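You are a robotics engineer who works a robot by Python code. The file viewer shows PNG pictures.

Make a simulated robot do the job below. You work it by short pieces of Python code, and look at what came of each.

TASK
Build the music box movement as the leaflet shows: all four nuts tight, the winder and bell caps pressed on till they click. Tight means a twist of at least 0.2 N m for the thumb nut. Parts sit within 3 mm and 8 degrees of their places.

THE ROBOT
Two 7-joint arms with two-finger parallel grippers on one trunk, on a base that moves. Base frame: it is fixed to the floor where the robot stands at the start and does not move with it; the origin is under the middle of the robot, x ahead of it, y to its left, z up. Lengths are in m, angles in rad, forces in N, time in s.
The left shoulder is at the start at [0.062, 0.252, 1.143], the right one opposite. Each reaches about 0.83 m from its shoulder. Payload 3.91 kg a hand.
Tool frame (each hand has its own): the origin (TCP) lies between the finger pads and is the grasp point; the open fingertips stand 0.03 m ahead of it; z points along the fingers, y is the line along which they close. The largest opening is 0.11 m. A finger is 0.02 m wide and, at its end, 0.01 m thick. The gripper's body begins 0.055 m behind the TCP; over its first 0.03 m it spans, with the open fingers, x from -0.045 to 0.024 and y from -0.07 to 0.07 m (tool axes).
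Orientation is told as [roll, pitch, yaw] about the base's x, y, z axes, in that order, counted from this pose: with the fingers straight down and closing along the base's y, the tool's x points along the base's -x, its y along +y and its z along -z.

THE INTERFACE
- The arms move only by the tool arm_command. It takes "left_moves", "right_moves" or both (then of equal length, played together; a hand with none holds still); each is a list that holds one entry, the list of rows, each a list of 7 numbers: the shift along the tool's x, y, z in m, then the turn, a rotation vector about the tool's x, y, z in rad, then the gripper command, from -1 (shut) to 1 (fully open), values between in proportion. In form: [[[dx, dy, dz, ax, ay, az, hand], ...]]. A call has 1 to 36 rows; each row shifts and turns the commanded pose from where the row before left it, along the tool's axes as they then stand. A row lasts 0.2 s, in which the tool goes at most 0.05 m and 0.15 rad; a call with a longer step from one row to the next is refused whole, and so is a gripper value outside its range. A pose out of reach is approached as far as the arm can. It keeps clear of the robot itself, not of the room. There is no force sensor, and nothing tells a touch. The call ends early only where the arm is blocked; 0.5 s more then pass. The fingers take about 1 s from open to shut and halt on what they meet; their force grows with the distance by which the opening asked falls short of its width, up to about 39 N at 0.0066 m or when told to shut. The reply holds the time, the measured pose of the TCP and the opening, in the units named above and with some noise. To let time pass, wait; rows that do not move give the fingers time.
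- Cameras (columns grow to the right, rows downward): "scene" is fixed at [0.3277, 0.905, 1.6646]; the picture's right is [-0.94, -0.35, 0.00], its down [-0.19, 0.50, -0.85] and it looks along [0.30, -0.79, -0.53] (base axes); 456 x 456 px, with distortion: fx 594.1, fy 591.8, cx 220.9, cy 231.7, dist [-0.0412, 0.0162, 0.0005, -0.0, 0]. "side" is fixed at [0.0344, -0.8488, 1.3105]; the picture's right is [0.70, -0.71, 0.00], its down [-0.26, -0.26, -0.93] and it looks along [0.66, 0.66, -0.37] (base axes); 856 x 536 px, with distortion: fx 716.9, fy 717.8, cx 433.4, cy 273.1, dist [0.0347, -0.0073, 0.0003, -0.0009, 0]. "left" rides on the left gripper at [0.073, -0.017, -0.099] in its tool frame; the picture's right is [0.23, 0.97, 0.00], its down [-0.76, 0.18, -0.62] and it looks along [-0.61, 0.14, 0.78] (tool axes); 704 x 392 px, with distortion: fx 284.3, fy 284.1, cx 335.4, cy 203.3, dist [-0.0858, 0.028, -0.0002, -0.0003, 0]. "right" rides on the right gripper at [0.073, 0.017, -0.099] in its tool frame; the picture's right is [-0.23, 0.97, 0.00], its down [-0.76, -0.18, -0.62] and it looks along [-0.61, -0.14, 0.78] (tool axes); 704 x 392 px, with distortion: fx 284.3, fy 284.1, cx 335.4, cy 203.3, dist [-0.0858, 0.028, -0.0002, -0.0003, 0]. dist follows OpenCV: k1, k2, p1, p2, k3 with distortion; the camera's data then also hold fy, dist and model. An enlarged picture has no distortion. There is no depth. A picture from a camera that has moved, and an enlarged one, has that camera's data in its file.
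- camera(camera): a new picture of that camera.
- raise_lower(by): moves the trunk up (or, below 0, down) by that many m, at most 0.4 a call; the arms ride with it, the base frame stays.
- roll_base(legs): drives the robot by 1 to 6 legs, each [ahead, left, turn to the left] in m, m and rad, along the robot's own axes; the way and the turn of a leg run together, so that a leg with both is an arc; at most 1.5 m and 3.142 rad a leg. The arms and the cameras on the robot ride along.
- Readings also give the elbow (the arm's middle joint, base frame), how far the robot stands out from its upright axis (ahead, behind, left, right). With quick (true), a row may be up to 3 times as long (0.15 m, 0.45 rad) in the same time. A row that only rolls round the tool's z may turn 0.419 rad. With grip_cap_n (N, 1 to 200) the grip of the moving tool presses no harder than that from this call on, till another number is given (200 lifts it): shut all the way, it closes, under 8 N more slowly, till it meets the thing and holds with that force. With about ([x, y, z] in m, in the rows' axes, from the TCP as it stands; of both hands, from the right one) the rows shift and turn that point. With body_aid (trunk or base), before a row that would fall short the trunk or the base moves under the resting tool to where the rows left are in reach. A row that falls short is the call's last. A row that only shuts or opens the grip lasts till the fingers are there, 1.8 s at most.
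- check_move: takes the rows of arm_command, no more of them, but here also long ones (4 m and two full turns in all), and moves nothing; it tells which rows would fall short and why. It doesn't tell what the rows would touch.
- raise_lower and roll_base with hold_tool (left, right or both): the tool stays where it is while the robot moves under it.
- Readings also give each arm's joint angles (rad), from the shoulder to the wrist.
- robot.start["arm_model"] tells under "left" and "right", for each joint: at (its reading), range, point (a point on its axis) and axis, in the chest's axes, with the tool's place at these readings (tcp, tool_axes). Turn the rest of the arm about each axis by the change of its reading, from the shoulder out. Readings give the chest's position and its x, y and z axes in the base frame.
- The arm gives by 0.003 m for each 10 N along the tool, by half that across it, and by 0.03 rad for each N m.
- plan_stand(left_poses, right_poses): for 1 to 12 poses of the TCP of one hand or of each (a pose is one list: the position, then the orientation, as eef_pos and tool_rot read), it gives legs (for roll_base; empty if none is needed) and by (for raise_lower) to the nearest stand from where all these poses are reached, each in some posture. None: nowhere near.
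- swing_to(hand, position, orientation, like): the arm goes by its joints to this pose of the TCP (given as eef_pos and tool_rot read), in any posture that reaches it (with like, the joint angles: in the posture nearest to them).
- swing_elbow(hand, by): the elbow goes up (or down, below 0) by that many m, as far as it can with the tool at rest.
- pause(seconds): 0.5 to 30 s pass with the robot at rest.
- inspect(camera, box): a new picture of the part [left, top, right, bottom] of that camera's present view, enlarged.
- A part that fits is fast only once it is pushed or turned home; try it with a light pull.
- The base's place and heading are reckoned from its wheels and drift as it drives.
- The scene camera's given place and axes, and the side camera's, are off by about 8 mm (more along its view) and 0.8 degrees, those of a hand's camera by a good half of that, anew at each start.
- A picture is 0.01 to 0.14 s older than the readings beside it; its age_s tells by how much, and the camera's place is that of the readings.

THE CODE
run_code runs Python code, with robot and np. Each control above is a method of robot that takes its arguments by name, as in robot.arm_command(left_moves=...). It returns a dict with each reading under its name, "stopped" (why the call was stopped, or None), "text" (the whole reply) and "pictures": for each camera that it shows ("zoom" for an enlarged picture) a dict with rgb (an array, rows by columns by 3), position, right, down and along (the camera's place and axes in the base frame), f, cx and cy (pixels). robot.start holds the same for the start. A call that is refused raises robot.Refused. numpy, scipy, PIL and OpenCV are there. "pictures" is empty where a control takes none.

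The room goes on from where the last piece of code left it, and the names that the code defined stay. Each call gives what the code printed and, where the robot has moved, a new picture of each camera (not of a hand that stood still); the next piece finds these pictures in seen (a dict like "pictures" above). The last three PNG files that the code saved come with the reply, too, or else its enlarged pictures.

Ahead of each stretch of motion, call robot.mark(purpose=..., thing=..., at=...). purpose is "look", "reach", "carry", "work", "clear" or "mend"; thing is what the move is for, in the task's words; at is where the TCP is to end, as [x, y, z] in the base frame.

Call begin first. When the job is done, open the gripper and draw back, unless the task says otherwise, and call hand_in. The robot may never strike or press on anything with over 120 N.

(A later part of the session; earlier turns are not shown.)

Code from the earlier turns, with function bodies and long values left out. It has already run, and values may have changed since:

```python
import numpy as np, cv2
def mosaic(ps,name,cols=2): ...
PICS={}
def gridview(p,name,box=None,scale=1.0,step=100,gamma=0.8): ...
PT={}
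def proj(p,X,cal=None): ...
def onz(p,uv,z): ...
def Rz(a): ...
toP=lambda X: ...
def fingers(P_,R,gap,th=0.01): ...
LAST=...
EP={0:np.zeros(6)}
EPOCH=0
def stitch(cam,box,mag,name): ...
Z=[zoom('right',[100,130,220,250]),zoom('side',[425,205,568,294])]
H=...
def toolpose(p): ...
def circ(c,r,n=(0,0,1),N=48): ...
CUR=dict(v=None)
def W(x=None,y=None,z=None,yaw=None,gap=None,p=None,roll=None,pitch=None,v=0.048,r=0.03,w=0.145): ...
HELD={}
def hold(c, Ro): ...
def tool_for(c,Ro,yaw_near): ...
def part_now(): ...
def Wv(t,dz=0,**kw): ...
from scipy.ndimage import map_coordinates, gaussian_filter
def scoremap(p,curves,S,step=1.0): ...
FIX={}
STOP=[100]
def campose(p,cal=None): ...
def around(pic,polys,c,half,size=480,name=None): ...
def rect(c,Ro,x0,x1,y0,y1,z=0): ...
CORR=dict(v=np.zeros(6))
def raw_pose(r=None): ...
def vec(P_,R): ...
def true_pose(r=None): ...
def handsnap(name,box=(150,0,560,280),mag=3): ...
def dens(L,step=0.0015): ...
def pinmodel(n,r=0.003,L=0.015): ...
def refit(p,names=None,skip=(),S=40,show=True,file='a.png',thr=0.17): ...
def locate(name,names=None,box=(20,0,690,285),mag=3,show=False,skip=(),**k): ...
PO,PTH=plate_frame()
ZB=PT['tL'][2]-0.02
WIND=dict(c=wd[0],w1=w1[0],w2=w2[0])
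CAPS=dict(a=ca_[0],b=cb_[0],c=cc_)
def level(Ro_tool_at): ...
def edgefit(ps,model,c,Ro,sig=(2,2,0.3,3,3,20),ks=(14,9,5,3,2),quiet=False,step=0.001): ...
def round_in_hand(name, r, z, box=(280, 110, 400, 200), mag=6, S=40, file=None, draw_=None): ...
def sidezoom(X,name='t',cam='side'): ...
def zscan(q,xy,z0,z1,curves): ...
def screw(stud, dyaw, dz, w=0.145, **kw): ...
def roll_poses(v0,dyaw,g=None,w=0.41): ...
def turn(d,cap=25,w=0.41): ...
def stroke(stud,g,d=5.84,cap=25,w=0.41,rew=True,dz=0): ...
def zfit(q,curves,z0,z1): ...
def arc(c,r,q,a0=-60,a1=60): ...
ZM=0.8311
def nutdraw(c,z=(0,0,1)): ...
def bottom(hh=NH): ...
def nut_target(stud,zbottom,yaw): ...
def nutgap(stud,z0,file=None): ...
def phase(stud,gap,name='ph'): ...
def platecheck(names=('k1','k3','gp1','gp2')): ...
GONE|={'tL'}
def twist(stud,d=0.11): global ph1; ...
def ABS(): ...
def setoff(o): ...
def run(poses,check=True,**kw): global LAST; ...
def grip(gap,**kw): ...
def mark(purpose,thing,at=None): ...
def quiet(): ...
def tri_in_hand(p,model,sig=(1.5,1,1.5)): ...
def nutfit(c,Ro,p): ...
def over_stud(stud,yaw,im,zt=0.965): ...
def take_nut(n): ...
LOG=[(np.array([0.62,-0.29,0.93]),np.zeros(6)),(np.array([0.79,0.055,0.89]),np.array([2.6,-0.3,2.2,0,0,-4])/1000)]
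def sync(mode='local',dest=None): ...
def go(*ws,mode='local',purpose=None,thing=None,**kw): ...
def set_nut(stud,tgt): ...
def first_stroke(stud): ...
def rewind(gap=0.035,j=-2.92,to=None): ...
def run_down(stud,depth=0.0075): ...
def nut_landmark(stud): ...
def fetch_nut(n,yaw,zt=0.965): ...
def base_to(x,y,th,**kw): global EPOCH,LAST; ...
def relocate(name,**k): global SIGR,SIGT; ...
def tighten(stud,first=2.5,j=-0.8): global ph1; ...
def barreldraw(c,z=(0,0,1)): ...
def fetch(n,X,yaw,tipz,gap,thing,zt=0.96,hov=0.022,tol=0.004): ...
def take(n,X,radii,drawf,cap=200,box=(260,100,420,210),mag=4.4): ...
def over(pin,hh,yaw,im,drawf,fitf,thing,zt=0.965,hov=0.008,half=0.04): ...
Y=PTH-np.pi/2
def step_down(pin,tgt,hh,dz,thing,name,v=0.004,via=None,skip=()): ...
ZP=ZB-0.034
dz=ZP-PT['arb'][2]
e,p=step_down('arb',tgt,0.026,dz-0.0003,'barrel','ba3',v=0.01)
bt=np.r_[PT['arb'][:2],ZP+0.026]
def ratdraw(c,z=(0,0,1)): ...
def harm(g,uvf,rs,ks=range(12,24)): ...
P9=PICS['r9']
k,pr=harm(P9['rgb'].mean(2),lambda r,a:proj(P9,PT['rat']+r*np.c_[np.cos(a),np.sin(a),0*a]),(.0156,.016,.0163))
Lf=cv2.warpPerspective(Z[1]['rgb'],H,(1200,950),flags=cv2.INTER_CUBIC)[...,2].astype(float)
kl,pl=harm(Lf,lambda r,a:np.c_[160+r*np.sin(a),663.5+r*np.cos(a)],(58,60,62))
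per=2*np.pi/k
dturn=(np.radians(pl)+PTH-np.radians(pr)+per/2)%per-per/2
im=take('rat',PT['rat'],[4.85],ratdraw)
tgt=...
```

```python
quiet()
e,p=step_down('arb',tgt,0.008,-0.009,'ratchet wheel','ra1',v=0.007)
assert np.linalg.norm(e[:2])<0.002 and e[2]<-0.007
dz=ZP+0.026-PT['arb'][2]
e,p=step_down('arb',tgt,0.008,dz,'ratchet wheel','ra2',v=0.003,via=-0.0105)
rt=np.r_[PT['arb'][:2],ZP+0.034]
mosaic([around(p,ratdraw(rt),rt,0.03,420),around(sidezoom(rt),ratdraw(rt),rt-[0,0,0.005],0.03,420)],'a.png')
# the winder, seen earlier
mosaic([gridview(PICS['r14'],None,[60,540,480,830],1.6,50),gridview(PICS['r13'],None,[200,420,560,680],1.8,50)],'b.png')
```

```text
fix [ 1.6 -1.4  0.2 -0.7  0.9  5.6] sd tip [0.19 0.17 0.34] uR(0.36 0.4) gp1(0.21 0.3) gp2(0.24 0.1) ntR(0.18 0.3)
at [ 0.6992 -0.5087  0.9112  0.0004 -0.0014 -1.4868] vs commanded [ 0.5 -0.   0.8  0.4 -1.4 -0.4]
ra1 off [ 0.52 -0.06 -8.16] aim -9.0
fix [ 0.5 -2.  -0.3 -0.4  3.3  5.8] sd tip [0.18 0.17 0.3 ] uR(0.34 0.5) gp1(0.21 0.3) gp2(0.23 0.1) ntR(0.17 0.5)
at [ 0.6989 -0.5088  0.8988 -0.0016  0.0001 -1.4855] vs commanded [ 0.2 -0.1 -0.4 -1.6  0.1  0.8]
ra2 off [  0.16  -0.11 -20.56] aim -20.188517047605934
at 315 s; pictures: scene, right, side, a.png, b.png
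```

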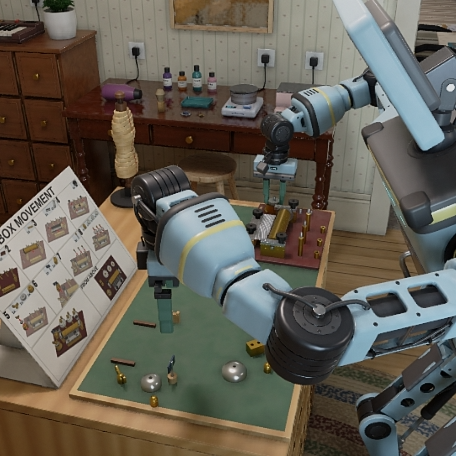

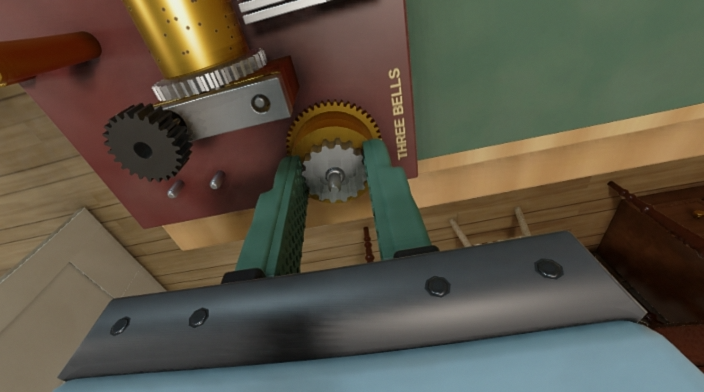

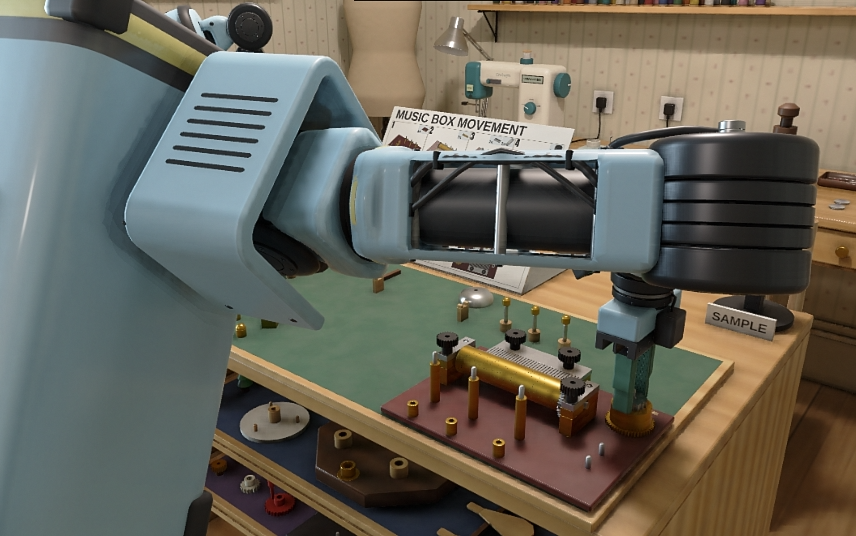

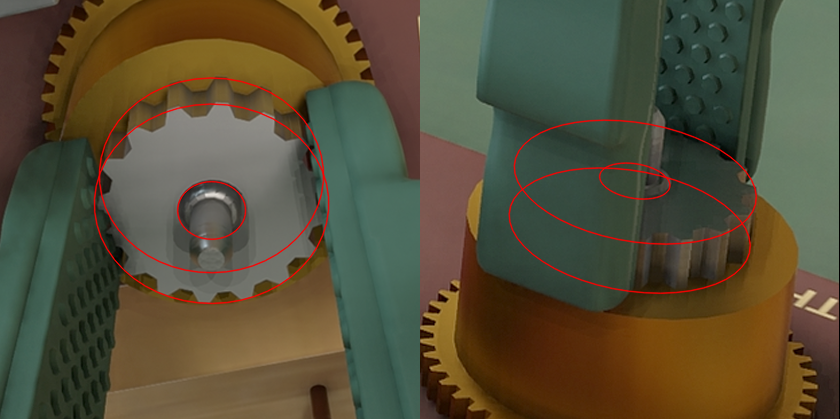

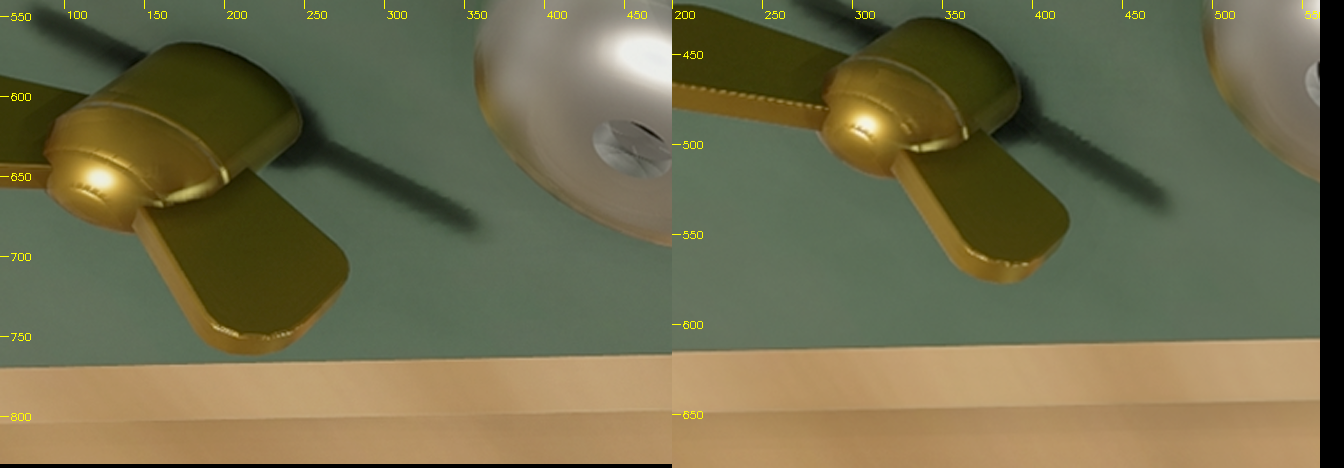

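```python
def sil(c,r,z0,z1,p):
    o=campose(p)[0]; d=o[:2]-c[:2]; D=np.linalg.norm(d); t0=np.arctan2(d[1],d[0]); al=np.arccos(min(r/D,1))
    return [np.array([[c[0]+r*np.cos(t0+s*al),c[1]+r*np.sin(t0+s*al),c[2]+z] for z in(z0,z1)]) for s in(-1,1)]
RCAP,HS=0.0075,0.012
def capfit(c,Ro,p): return [arc(c,RCAP,p,-80,80),arc(c+[0,0,HS],RCAP,p,-80,80)]+sil(c,RCAP,0.001,HS-0.001,p)   # c: middle of the base
T_=[]
for n,X,ps in(('wind',WIND['c'],['sd0','sc0','r13','r14']),('a',CAPS['a'],['sd0','sc0']),('b',CAPS['b'],['sd0','sc0','r2']),('c',CAPS['c'],['sd0','r0b'])):
    ps=[PICS[k] for k in ps]; c=np.r_[X[:2],ZM]
    c,_=edgefit(ps,capfit,c,np.eye(3),sig=(3,3,0.1,.01,.01,.01),ks=(10,6,4,2),step=0.0005); print(n,c)
    if n=='wind': WIND['base']=c
    else: CAPS[n]=c
    T_+=[around(p,capfit(c,None,p),c+[0,0,0.01],0.018,260) for p in ps]
mosaic(T_,'a.png',6)
```

```text
edgefit d [ 1.33  0.36 -0.04 -0.   -0.    0.  ] n 192 med 0.65
wind [0.797  0.2068 0.8311]
edgefit d [ 0.78  0.39  0.05 -0.   -0.   -0.  ] n 167 med 0.42
a [0.7121 0.2381 0.8312]
edgefit d [-0.46 -0.14  0.02 -0.   -0.    0.  ] n 260 med 0.5
b [0.5416 0.0866 0.8311]
edgefit d [-0.96 -0.52  0.01  0.    0.   -0.  ] n 172 med 0.4
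c [0.5166 0.0293 0.8311]
at 315 s; pictures: a.png
```

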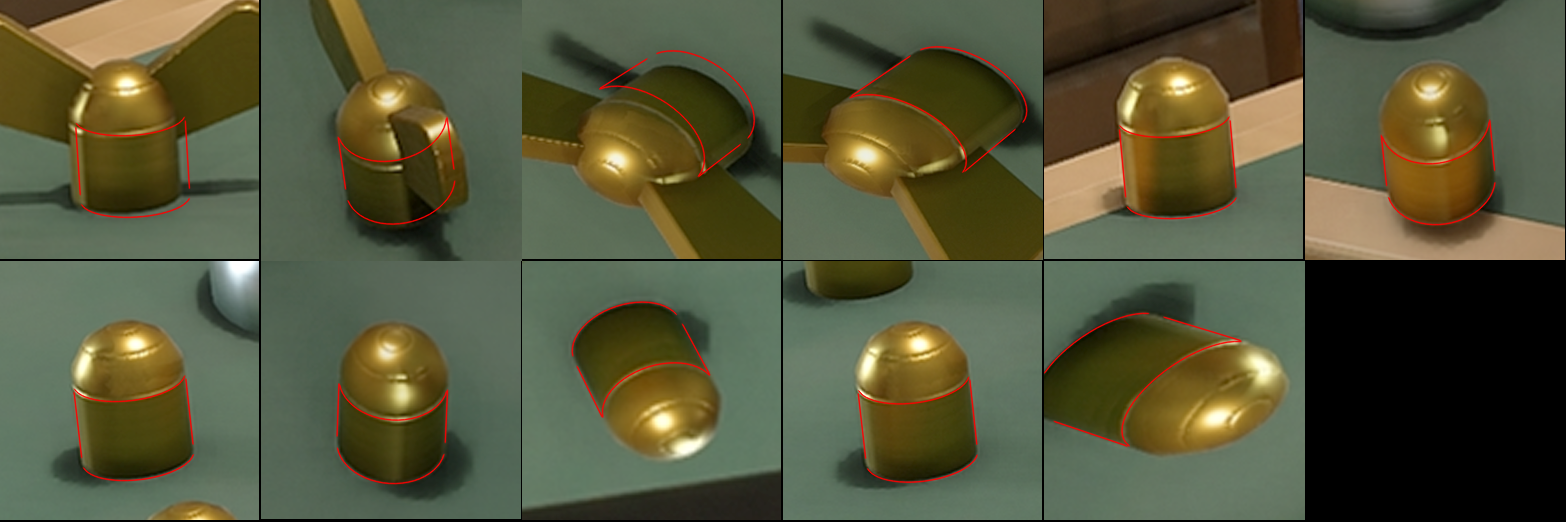

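```python
ps=[PICS[k] for k in('sd0','sc0')]; c,_=edgefit(ps,capfit,np.r_[WIND['c'][:2],ZM],np.eye(3),sig=(3,3,0.1,.01,.01,.01),ks=(8,6,4,2),step=0.0005); WIND['base']=c; print(c)
d=WIND['w2']-WIND['w1']; wy=np.arctan2(d[1],d[0]); print(wy)
quiet(); mark('clear','ratchet wheel',[0.699,-0.509,0.97]); grip(0.04)
go(W(z=0.945,r=0.02),W(x=0.71,y=-0.49,z=0.975,yaw=-1.2,gap=0.03),mode='mean',purpose='clear',thing='ratchet wheel')
mark('reach','winder',[0.65,-0.26,0.975]); r=base_to(0.146,0.079,LAST['robot x, y, heading'][2])
p=relocate('e3')
q=sidezoom(rt); around(q,ratdraw(rt)[:2]+barreldraw(bt),rt-[0,0,0.012],0.04,420,'b.png');
```

```text
edgefit d [ 0.57  1.14  0.03  0.   -0.    0.  ] n 142 med 0.7
[0.7962 0.2076 0.8311]
-0.6359203318151884
gap 0.0401
time_s: 320.3
left_eef_pos: [0.6287, 0.4237, 1.0661]
left_tool_rot: [0.0, 0.0, 0.342]
left_finger_gap: 0.1098
left_joint angles: [2.047, 0.485, -1.285, 1.428, 1.553, -1.869, 0.944]
left_elbow: [0.3721, 0.5676, 1.1672]
right_eef_pos: [0.6451, -0.265, 0.9751]
right_tool_rot: [-0.005, 0.001, -1.213]
right_finger_gap: 0.0296
right_joint angles: [1.271, 1.707, -0.838, 2.075, 1.646, -1.518, 1.957]
right_elbow: [0.4017, -0.4496, 1.1786]
trunk travel left (down, up): [-0.411, 0.103]
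robot x, y, heading: [0.1491, 0.0835, 0.337]
stands out: [0.617, 0.286, 0.458, 0.652]
chest position: [0.1907, 0.0978, 1.1589]
chest axes: [[0.8496, 0.3012, -0.4329], [-0.3339, 0.9426, 0.0006], [0.4083, 0.144, 0.9014]]
fix [ 1.5 -0.2  0.7 -0.8 -2.5  9.5] sd tip [0.3  0.19 0.21] uL(0.38 1.2) p1(0.21 0.6) k1(0.28 0.6) k2(0.31 0.3) k3(0.30 0.5) h1(0.19 1.0) h2(0.20 0.7)
at [ 0.6477 -0.2598  0.9746 -0.0017 -0.0002 -1.2043] vs commanded [-62.3 230.2  -0.4  -0.7  -1.3  -4.3]
epoch [ 2.8787  3.5715 -0.0373 -0.0425  0.0058  0.4136] [ 0.6477 -0.2598  0.9746 -0.0017 -0.0002 -1.2043 -0.4545]
at 320 s; pictures: scene, right, left, side, a.png, b.png
```

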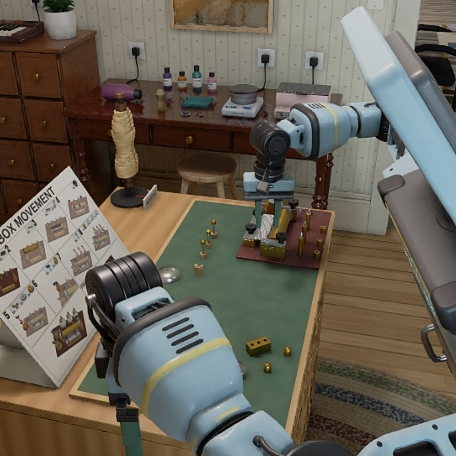

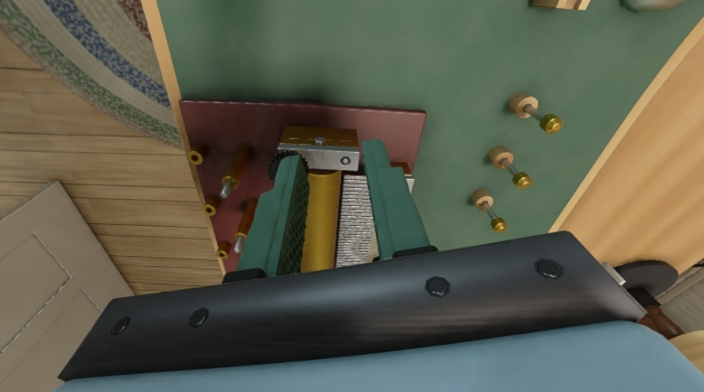

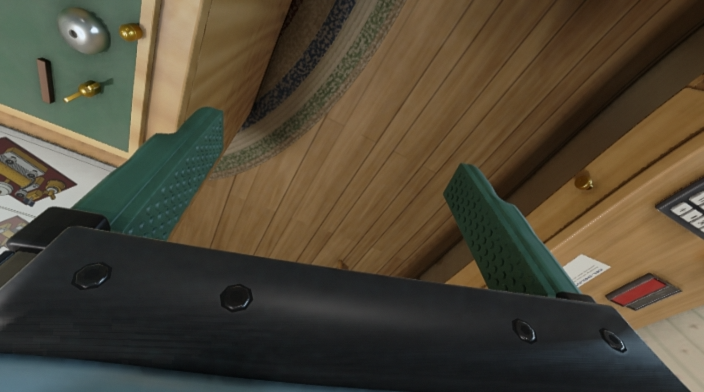

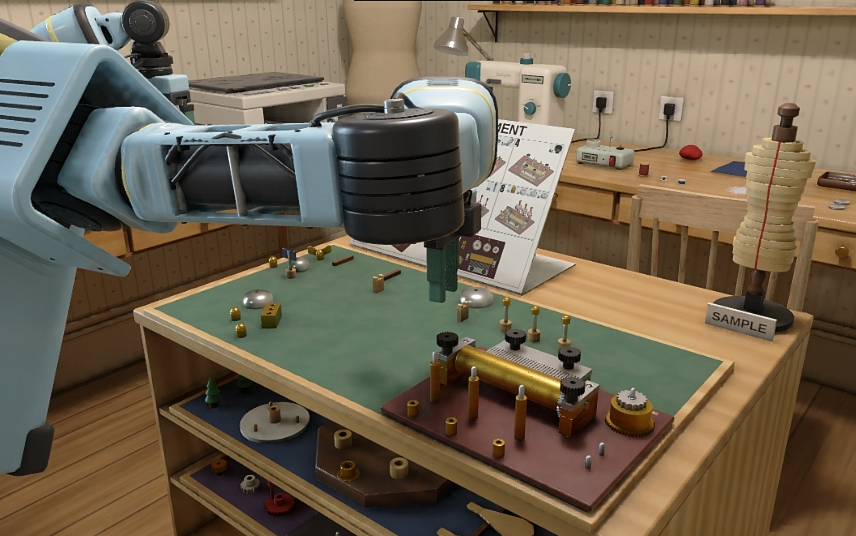

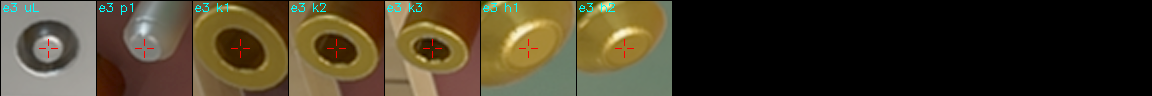

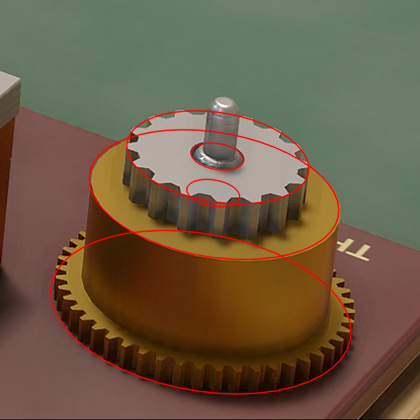

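```python
EP[EPOCH][5]+=0.007; refit(p,skip=GONE,S=60,show=False); s=p['stop']; EP[EPOCH][:2]+=FIX[s][:2]; FIX[s][:2]=0; CORR['v']=vec(*toolpose(p))-raw_pose(); CUR['v'][:6]=true_pose(); LOG[:]=[(true_pose()[:3],np.zeros(6))]
def locate_by(name,model,c,Ro=np.eye(3),box=(250,70,430,220),mag=4,S=40,sigz=1.0):
    p=stitch('right',list(box),mag,name); STOP[0]+=1; s=p['stop']=STOP[0]; FIX[s]=np.zeros(6)
    Ls=model(c,Ro,p) if model.__code__.co_argcount>2 else model(c,Ro)
    m,o=scoremap(p,[dens(L,0.0008)[0] for L in Ls],S); i,j=np.unravel_index(m.argmax(),m.shape)
    c1=onz(p,proj(p,c)+[o[j],o[i]],c[2]); c2,_=edgefit(p,model,c1,Ro,sig=(3,3,sigz,.01,.01,.01),ks=(3,2,2),quiet=True,step=0.0006)
    FIX[s][:3]=c-c2; CORR['v']=vec(*toolpose(p))-raw_pose()
    print('by part: fix',(FIX[s][:3]*1000).round(1),'score',m.max().round(2),'vs commanded',((true_pose()-CUR['v'][:6])*1000).round(1)); return p
def capfit(c,Ro,p):
    z=Ro[:,2]; 
    if z[2]<0: z=-z
    return [arc(c,RCAP,p,-75,75),arc(c+z*HS,RCAP,p,-75,75)]+sil(c,RCAP,0.001,HS-0.001,p)
quiet(); X=WIND['base']; z=ZM+0.003+0.03
go(W(p=X,z=0.955,yaw=wy,roll=0,pitch=0,gap=0.032,r=0.04),W(z=z+0.033,v=0.03),mode=None,purpose='reach',thing='winder')
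p=locate_by('w1',capfit,X); i1=around(p,capfit(X,np.eye(3),p),X+[0,0,.012],0.03,450)
go(W(p=X,z=z,yaw=wy,roll=0,pitch=0,v=0.015),purpose='reach',thing='winder')
p=locate_by('w2',capfit,X); P_,R=toolpose(p); print(R.T@(X-P_)*1000,LAST['right_joint angles'])
M=fingers(P_,R,0.032)
mosaic([i1,around(p,capfit(X,np.eye(3),p)+M,X+[0,0,.012],0.03,450),around(sidezoom(X),M,X+[0,0,.012],0.035,450)],'a.png',3)
```

```text
fix [-0.   0.2  0.7 -1.  -2.7  2.6] sd tip [0.26 0.18 0.19] uL(0.38 1.2) p1(0.22 0.5) k1(0.29 0.5) k2(0.30 0.2) k3(0.29 0.4) h1(0.20 0.9) h2(0.20 0.6)
at [ 0.6476 -0.2598  0.9746 -0.0015 -0.0005 -1.2042] vs commanded [-0.1  0.  -0.   0.1 -0.3  0.1]
by part: fix [0.2 0.7 0.7] score 0.16 vs commanded [ 1.   1.1 -1.7 -0.6 -2.4 -5.9]
by part: fix [0.9 0.7 0.2] score 0.2 vs commanded [ 0.1 -0.8 -0.4 -1.1 -2.5  2.9]
[ 0.6348  0.5781 32.6026] [1.756, 0.119, -1.288, 0.782, 1.208, -1.557, 1.611]
at 324 s; pictures: scene, right, side, a.png
```

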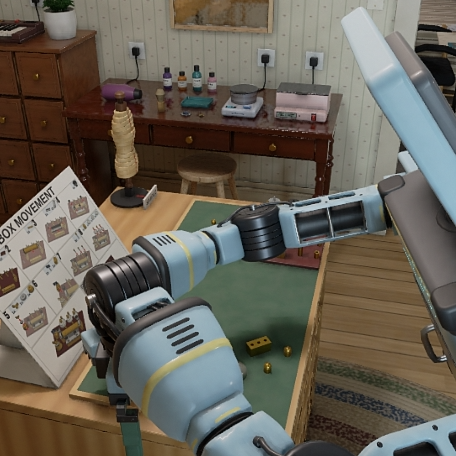

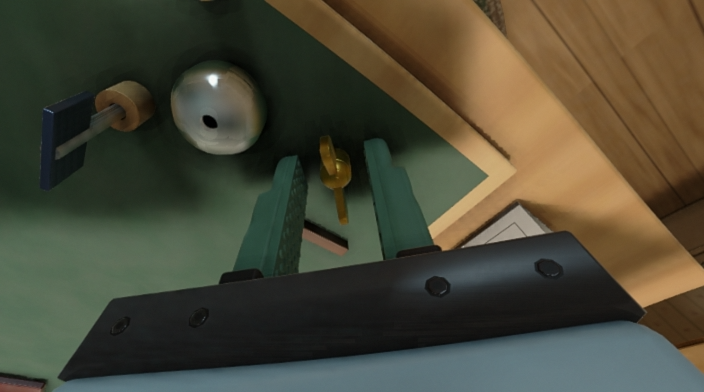

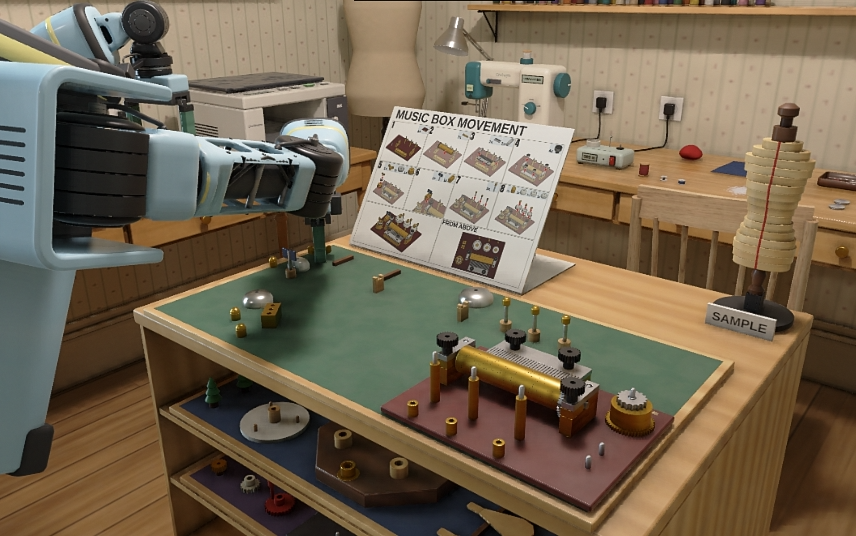

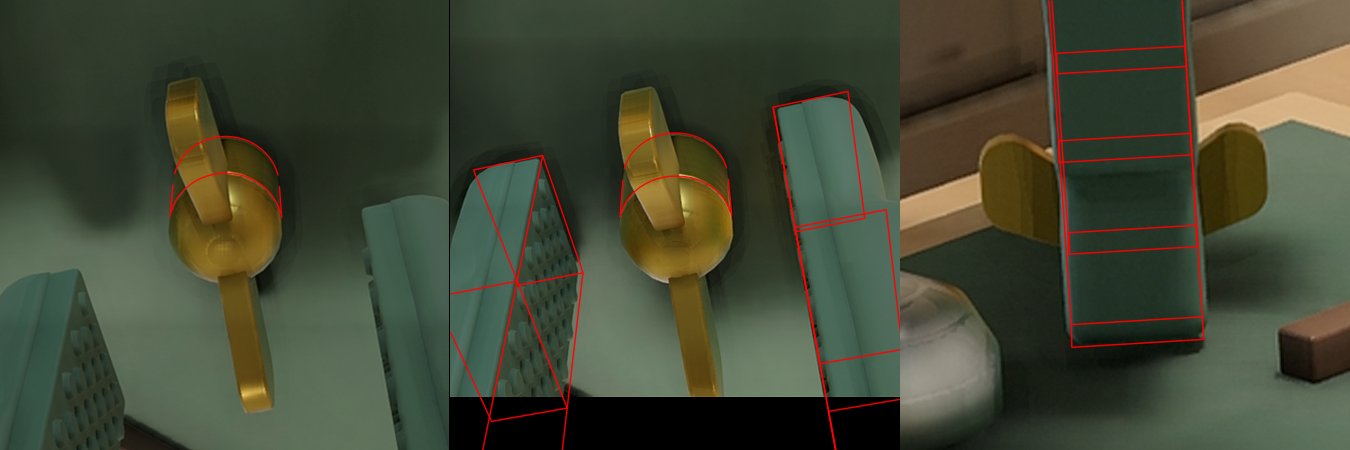

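```python
def cap_in_hand(name,X):
    grip(0.0,grip_cap_n=200); hold(X,Rz(true_pose()[5])); HELD['R']=np.diag([-1.,1,-1])
    p=stitch('right',[275,120,395,200],6,name); p['stop']=STOP[0]=STOP[0]+1; FIX[p['stop']]=np.zeros(6)
    P_,R=toolpose(p); c=P_+R@(HELD['p']*[1,0,1]); c,_=edgefit(p,capfit,c,np.eye(3),sig=(2,1,0.05,.01,.01,.01),ks=(14,8,4,2),step=0.0005)
    HELD['p']=R.T@(c-P_); print('in hand',(HELD['p']*1000).round(2)); return p,c
def wings(c,Ro): return [np.array([[s*6,y,18.5],[s*17,y,29.5]])/1000@Ro.T+c for s in(-1,1) for y in(-2,2)]
quiet(); p,c=cap_in_hand('w3',X); i1=around(p,capfit(c,np.eye(3),p)+wings(c,Rz(true_pose()[5])),c+[0,0,.015],0.024,420)
def over_cap(pin,yaw,i1,thing,zt=0.965,hov=0.008,extra=None):
    T_=lambda: tool_for(PT[pin],Rz(yaw),yaw); tgt=T_()
    go(W(z=zt,r=0.03),Wv(tgt,max(0.03,zt-tgt[2]),r=0.02),Wv(tgt,hov,v=0.02),mode='mean',purpose='carry',thing=thing)
    p=locate(pin+'a',skip=(pin,)); c,Ro=part_now(); print('off',((c-PT[pin])*1000).round(2),'q',LAST['right_joint angles'])
    q=sidezoom(c); s_=sidezoom(c,cam='scene'); M=pinmodel(pin)+(extra(c,Ro) if extra else [])
    mosaic([i1]+[around(k,capfit(c,Ro,k)+M,c+[0,0,0.006],0.024,420) for k in(p,q,s_)],'a.png',4); return T_()
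tgt=over_cap('arb',Y,i1,'winder',extra=wings)
```

```text
gap 0.0142
held at [ 0.6  0.6 32.6]
edgefit d [-0.31  0.14 -0.    0.   -0.   -0.  ] n 44 med 0.32
in hand [ 0.96 -0.07 32.6 ]
fix [ 2.   1.   0.7 -1.6  0.9  1.3] sd tip [0.2  0.15 0.41] uR(0.37 0.2) gp1(0.25 0.3) gp2(0.27 0.3) k3- ntR(0.18 0.1)
at [ 0.6974 -0.5108  0.9284 -0.001  -0.0004 -1.4823] vs commanded [-1.5  0.9 -0.6 -1.  -0.4  4. ]
off [-1.53  0.92  7.45] q [1.4, 1.712, -1.162, 1.251, 1.716, -1.398, 1.377]
at 330 s; pictures: scene, right, side, a.png
```

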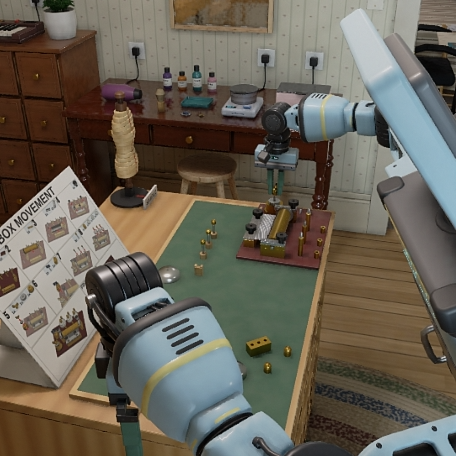

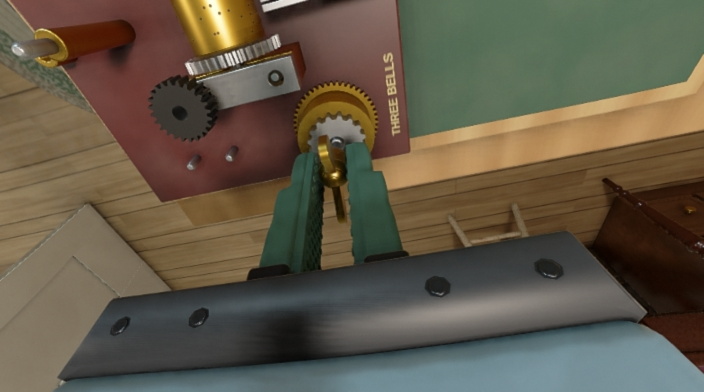

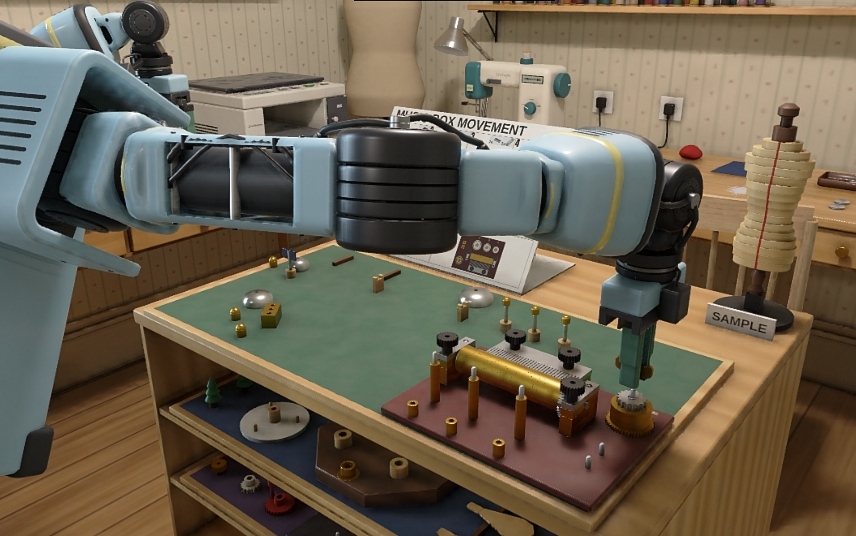

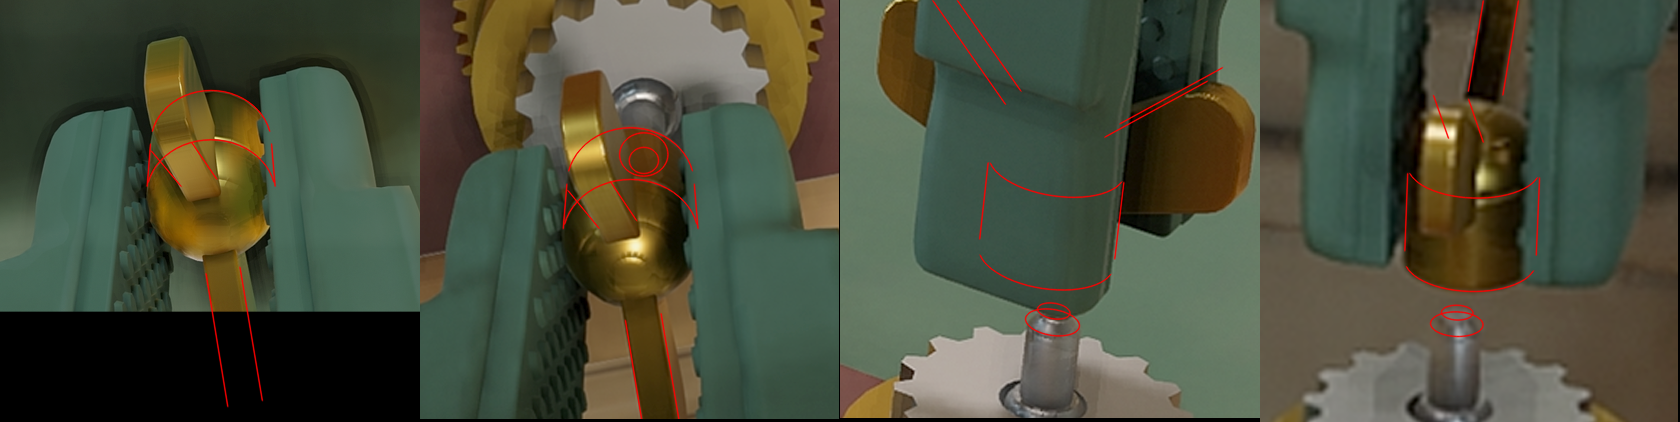

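```python
def cap_state(pin,name,show=True):
    p=locate(name,skip=(pin,)); c,Ro=part_now(); h0=c[2]
    # the part sits on the pin's axis: read its height from the hand camera
    c2,_=edgefit(p,capfit,np.r_[c[:2],c[2]],np.eye(3),sig=(.2,.2,3,.01,.01,.01),ks=(8,4,2),step=0.0005,quiet=True)
    print(name,'base vs pin tip: by hand',((c-PT[pin])*1000).round(2),'by picture',round((c2[2]-PT[pin][2])*1000,2),'commanded',round((CUR['v'][2]-HELD['p'][2]-PT[pin][2])*1000,2))
    if show: mosaic([around(k,capfit(c,Ro,k),c+[0,0,0.004],0.02,400) for k in(p,sidezoom(c),sidezoom(c,cam='scene'))],'a.png',3)
    return c-PT[pin],c2[2]-PT[pin][2]
quiet(); go(Wv(tgt,0.002,v=0.005),purpose='carry',thing='winder')
e,_=cap_state('arb','w4',False); assert np.linalg.norm(e[:2])<0.002
go(Wv(tgt,0.0005,v=0.0015,r=0.0005),Wv(tgt,-0.006,v=0.003),purpose='carry',thing='winder')
e,_=cap_state('arb','w5',False)
if e[2]<-0.0045:
    go(Wv(tgt,-0.012,v=0.002),purpose='work',thing='winder'); e,_=cap_state('arb','w6')
```

```text
fix [ 0.2 -0.7 -1.   0.1 -2.3  2.3] sd tip [0.24 0.21 0.78] uR(0.35 0.2) gp1(0.23 0.0) gp2(0.27 0.3) k3- ntR-
at [ 0.6987 -0.5129  0.9236  0.001   0.0004 -1.4831] vs commanded [-0.2 -1.2  0.7  1.   0.4  3.2]
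w4 base vs pin tip: by hand [-0.13 -1.15  2.72] by picture 2.96 commanded 2.0
fix [ 0.4 -0.2 -0.  -1.9  1.5  1.9] sd tip [0.19 0.15 0.35] uR(0.36 0.2) gp1(0.23 0.2) gp2(0.26 0.1) ntR(0.18 0.2)
at [ 0.6992 -0.512   0.9149 -0.0005 -0.0004 -1.4916] vs commanded [ 0.3 -0.2 -0.  -0.5 -0.4 -5.3]
w5 base vs pin tip: by hand [ 0.32 -0.23 -6.01] by picture -6.49 commanded -6.0
fix [ 0.4 -0.5  0.3  0.6  1.9  2.7] sd tip [0.18 0.15 0.33] uR(0.36 0.4) gp1(0.23 0.2) gp2(0.25 0.1) ntR(0.18 0.3)
at [ 0.6988 -0.5121  0.9097 -0.0011 -0.0026 -1.4833] vs commanded [-0.1 -0.3  0.8 -1.1 -2.6  3. ]
w6 base vs pin tip: by hand [ -0.09  -0.43 -11.24] by picture -11.26 commanded -12.0
at 333 s; pictures: scene, right, side, a.png
```

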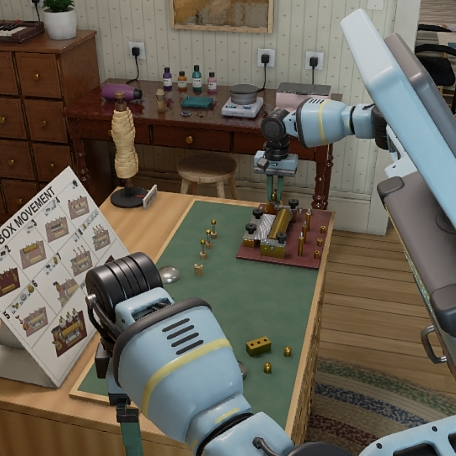

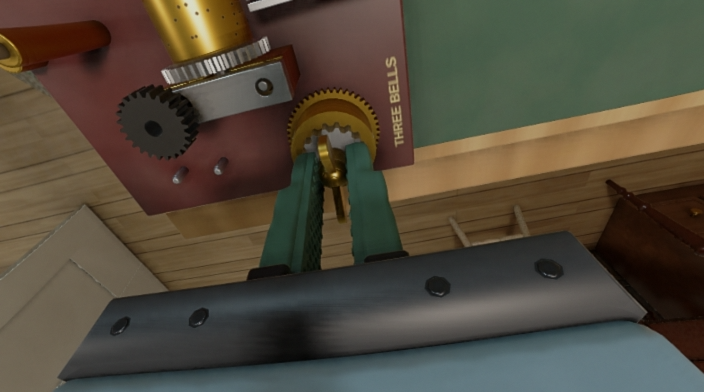

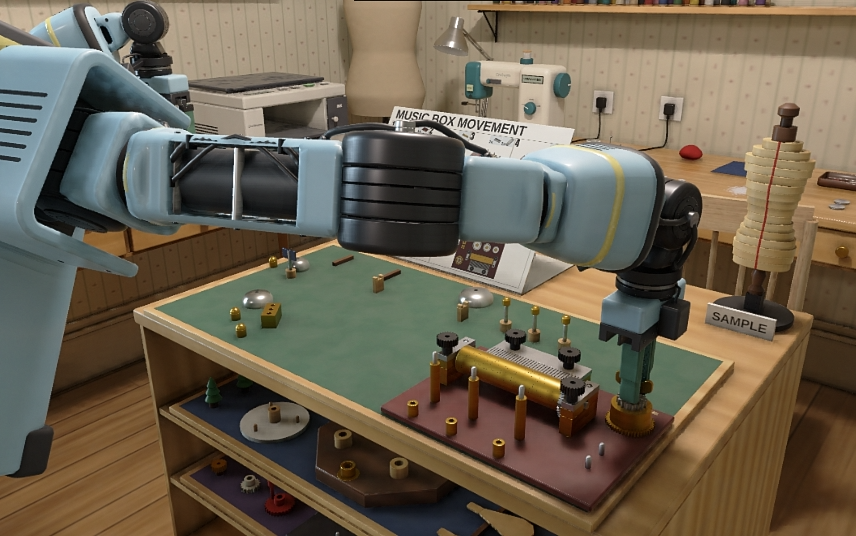

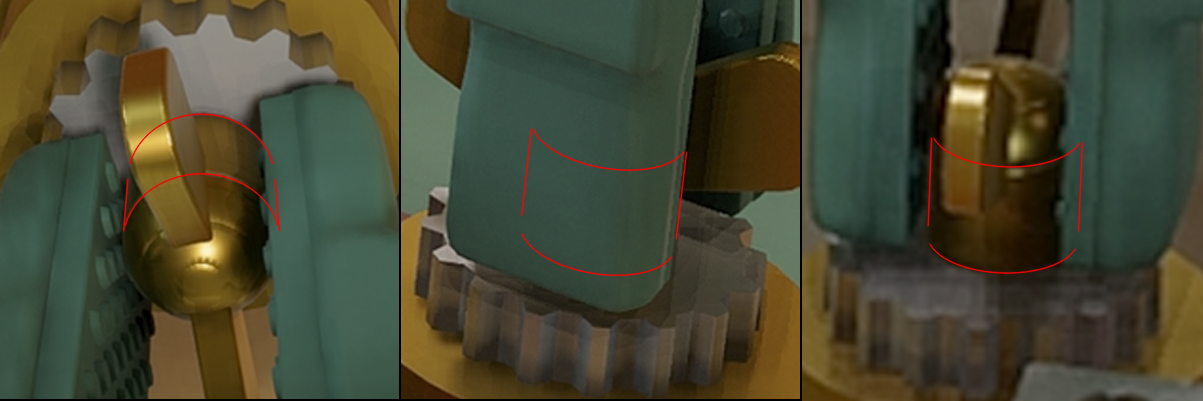

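```python
quiet(); go(Wv(tgt,-0.018,v=0.002),mode=None,purpose='work',thing='winder'); e,_=cap_state('arb','w7')
```

```text
fix [ 0.3 -0.4  0.3  0.3  0.7  2.7] sd tip [0.18 0.15 0.33] uR(0.35 0.3) gp1(0.23 0.2) gp2(0.26 0.2) ntR(0.18 0.2)
at [ 0.6987 -0.5121  0.9096  0.0026 -0.0028 -1.4841] vs commanded [-0.1 -0.3  6.7  2.6 -2.8  2.2]
w7 base vs pin tip: by hand [ -0.05  -0.41 -11.3 ] by picture -11.34 commanded -18.0
at 334 s; pictures: scene, side, a.png
```

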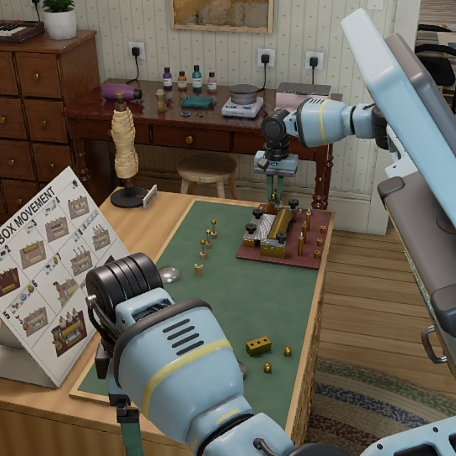

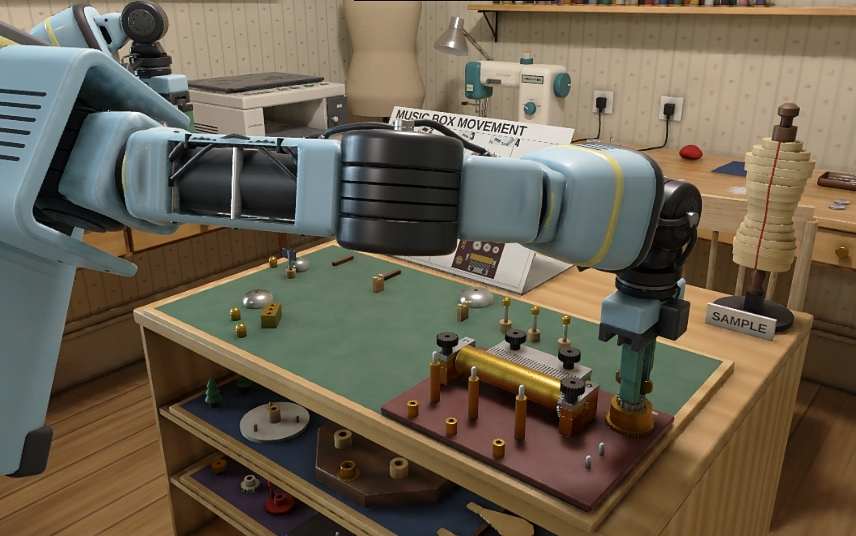

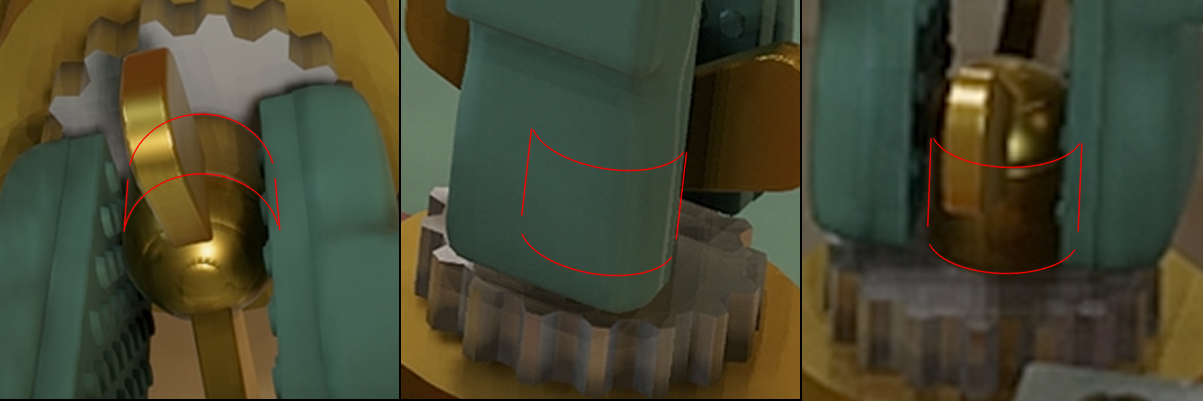

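```python
quiet(); go(Wv(tgt,-0.0088,v=0.003),mode=None,purpose='work',thing='winder'); e,_=cap_state('arb','w8')
```

```text
fix [ 0.1 -0.4  0.2  0.1 -0.4  2.7] sd tip [0.18 0.15 0.32] uR(0.36 0.2) gp1(0.23 0.1) gp2(0.26 0.3) ntR(0.18 0.1)
at [ 0.6988 -0.512   0.9096 -0.0003 -0.0022 -1.4832] vs commanded [-0.  -0.3 -2.5 -0.3 -2.2  3.1]
w8 base vs pin tip: by hand [ -0.04  -0.39 -11.34] by picture -11.26 commanded -8.8
at 335 s; pictures: scene, side, a.png
```

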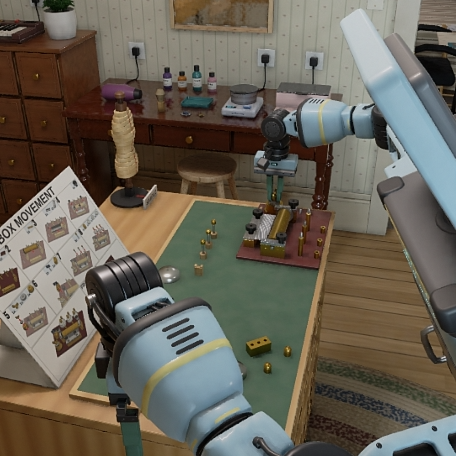

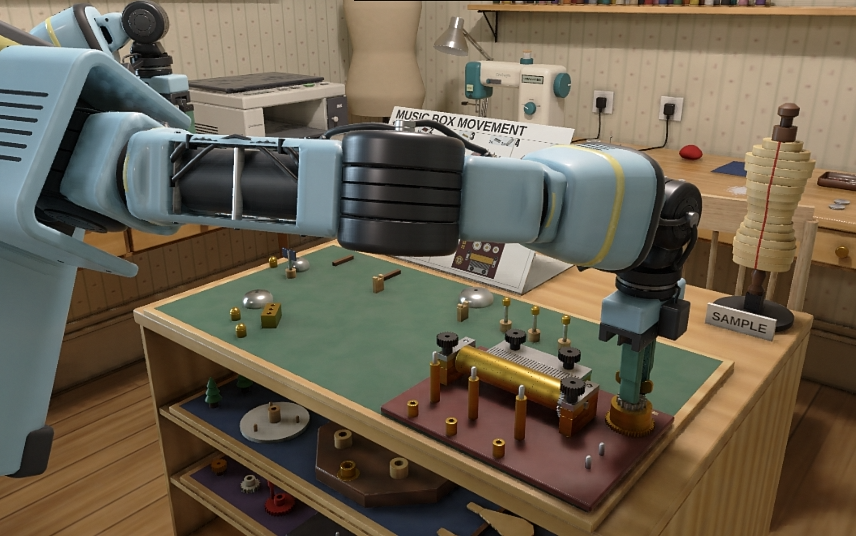

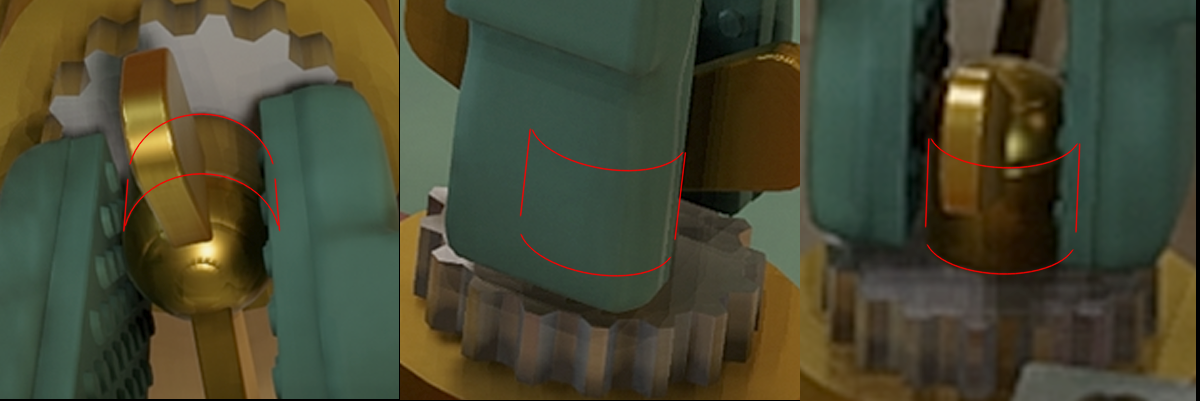

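```python
GONE.add('arb'); quiet(); mark('clear','winder',[0.699,-0.512,0.97]); grip(0.026)
gv=(PT['g1']+PT['g3'])/2; d=PT['g3']-PT['g1']; gy=np.arctan2(d[1],d[0]); print(gv,gy)
def govmodel(c,Ro): return [circ(c+Ro[:,0]*s*.015,.0035,Ro[:,2]) for s in(-1,0,1)]
def govdraw(c,Ro): return govmodel(c,Ro)+[rect(c,Ro,-22.5,22.5,-11,11),rect(c,Ro,-22.5,22.5,-11,11,-22)]
p=fetch('gov',gv,gy,gv[2]-0.013,0.038,'governor block',zt=0.975)
grip(0.0,grip_cap_n=200); hold(gv,Rz(gy)); GONE|={'g1','g2','g3'}
h=handsnap('g',(260,100,420,220),4.4); c,Ro=edgefit(h,govmodel,HELD['p']*[1,0,1],HELD['R'],sig=(1,1,0.2,1,1,20)); HELD.update(p=c,R=Ro); level(None); print(c*1000)
i1=around(h,govdraw(c,Ro),c,0.032,420)
gp=(PT['gp1']+PT['gp2'])/2; tgt=tool_for(gp+[0,0,0.022],Rz(PTH),0)
go(W(z=0.965,r=0.03),Wv(tgt,0.965-tgt[2],r=0.02),Wv(tgt,0.008,v=0.025),mode='mean',purpose='carry',thing='governor block')
p=locate('gova'); q=tri_in_hand(p,lambda c,Ro:govmodel(c,Ro)+[rect(c,Ro,-22.5,22.5,-11,11)]); c,Ro=part_now(); print(toP(c-Ro[:,0]*.015-Ro[:,2]*.022),toP(c+Ro[:,0]*.015-Ro[:,2]*.022),toP(PT['gp1']),toP(PT['gp2']))
M=govdraw(c,Ro)+pinmodel('gp1')+pinmodel('gp2'); mosaic([i1,around(p,M,c,0.04,420),around(q,M,c-[0,0,0.02],0.04,420)],'a.png',3)
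```

```text
gap 0.026
[0.5751 0.0373 0.8529] 0.7902923257872922
fix [ 0.8  0.  -0.4 -0.4 -0.2  0.8] sd tip [0.38 0.26 0.86] g1(0.17 0.4) g2(0.31 0.1) g3(0.43 0.3)
at [ 0.5752  0.0348  0.8935 -0.0027  0.0052  0.7916] vs commanded [ 0.1 -2.5  1.6 -2.7  5.2  1.3]
fix [ 1.6  0.4  0.3  0.1 -0.8  1.5] sd tip [0.4  0.26 0.71] g1(0.18 0.5) g2(0.28 0.3) g3(0.39 0.3)
at [0.5745 0.039  0.8688 0.0055 0.0009 0.7906] vs commanded [-0.6  1.6 -1.2  5.5  0.9  0.3]
gap 0.0214
held at [ 0.7 -1.7 15.8]
edgefit d [-0.49 -0.13 -0.01 -0.    0.    1.8 ] n 142 med 0.25
[ 0.2277 -0.1266 15.8117]
fix [ 1.5  0.2  0.9  0.5 -1.1 -0.6] sd tip [0.76 0.98 1.22] p3(0.31 0.0) gp1- gp2-
at [ 0.6097 -0.5215  0.902  -0.0035 -0.0044  0.0817] vs commanded [-0.1 -0.2 -0.1 -3.5 -4.4 -4.8]
edgefit d [-0.27  0.07  0.46 -0.   -0.    0.  ] n 605 med 0.38
in hand [ 0.49 -0.04 15.35]
[ -65.1 -137.   864.5] [ -35.1 -137.1  864.7] [ -64.8 -136.8  856.2] [ -34.8 -136.8  856.2]
at 346 s; pictures: scene, right, side, a.png
```

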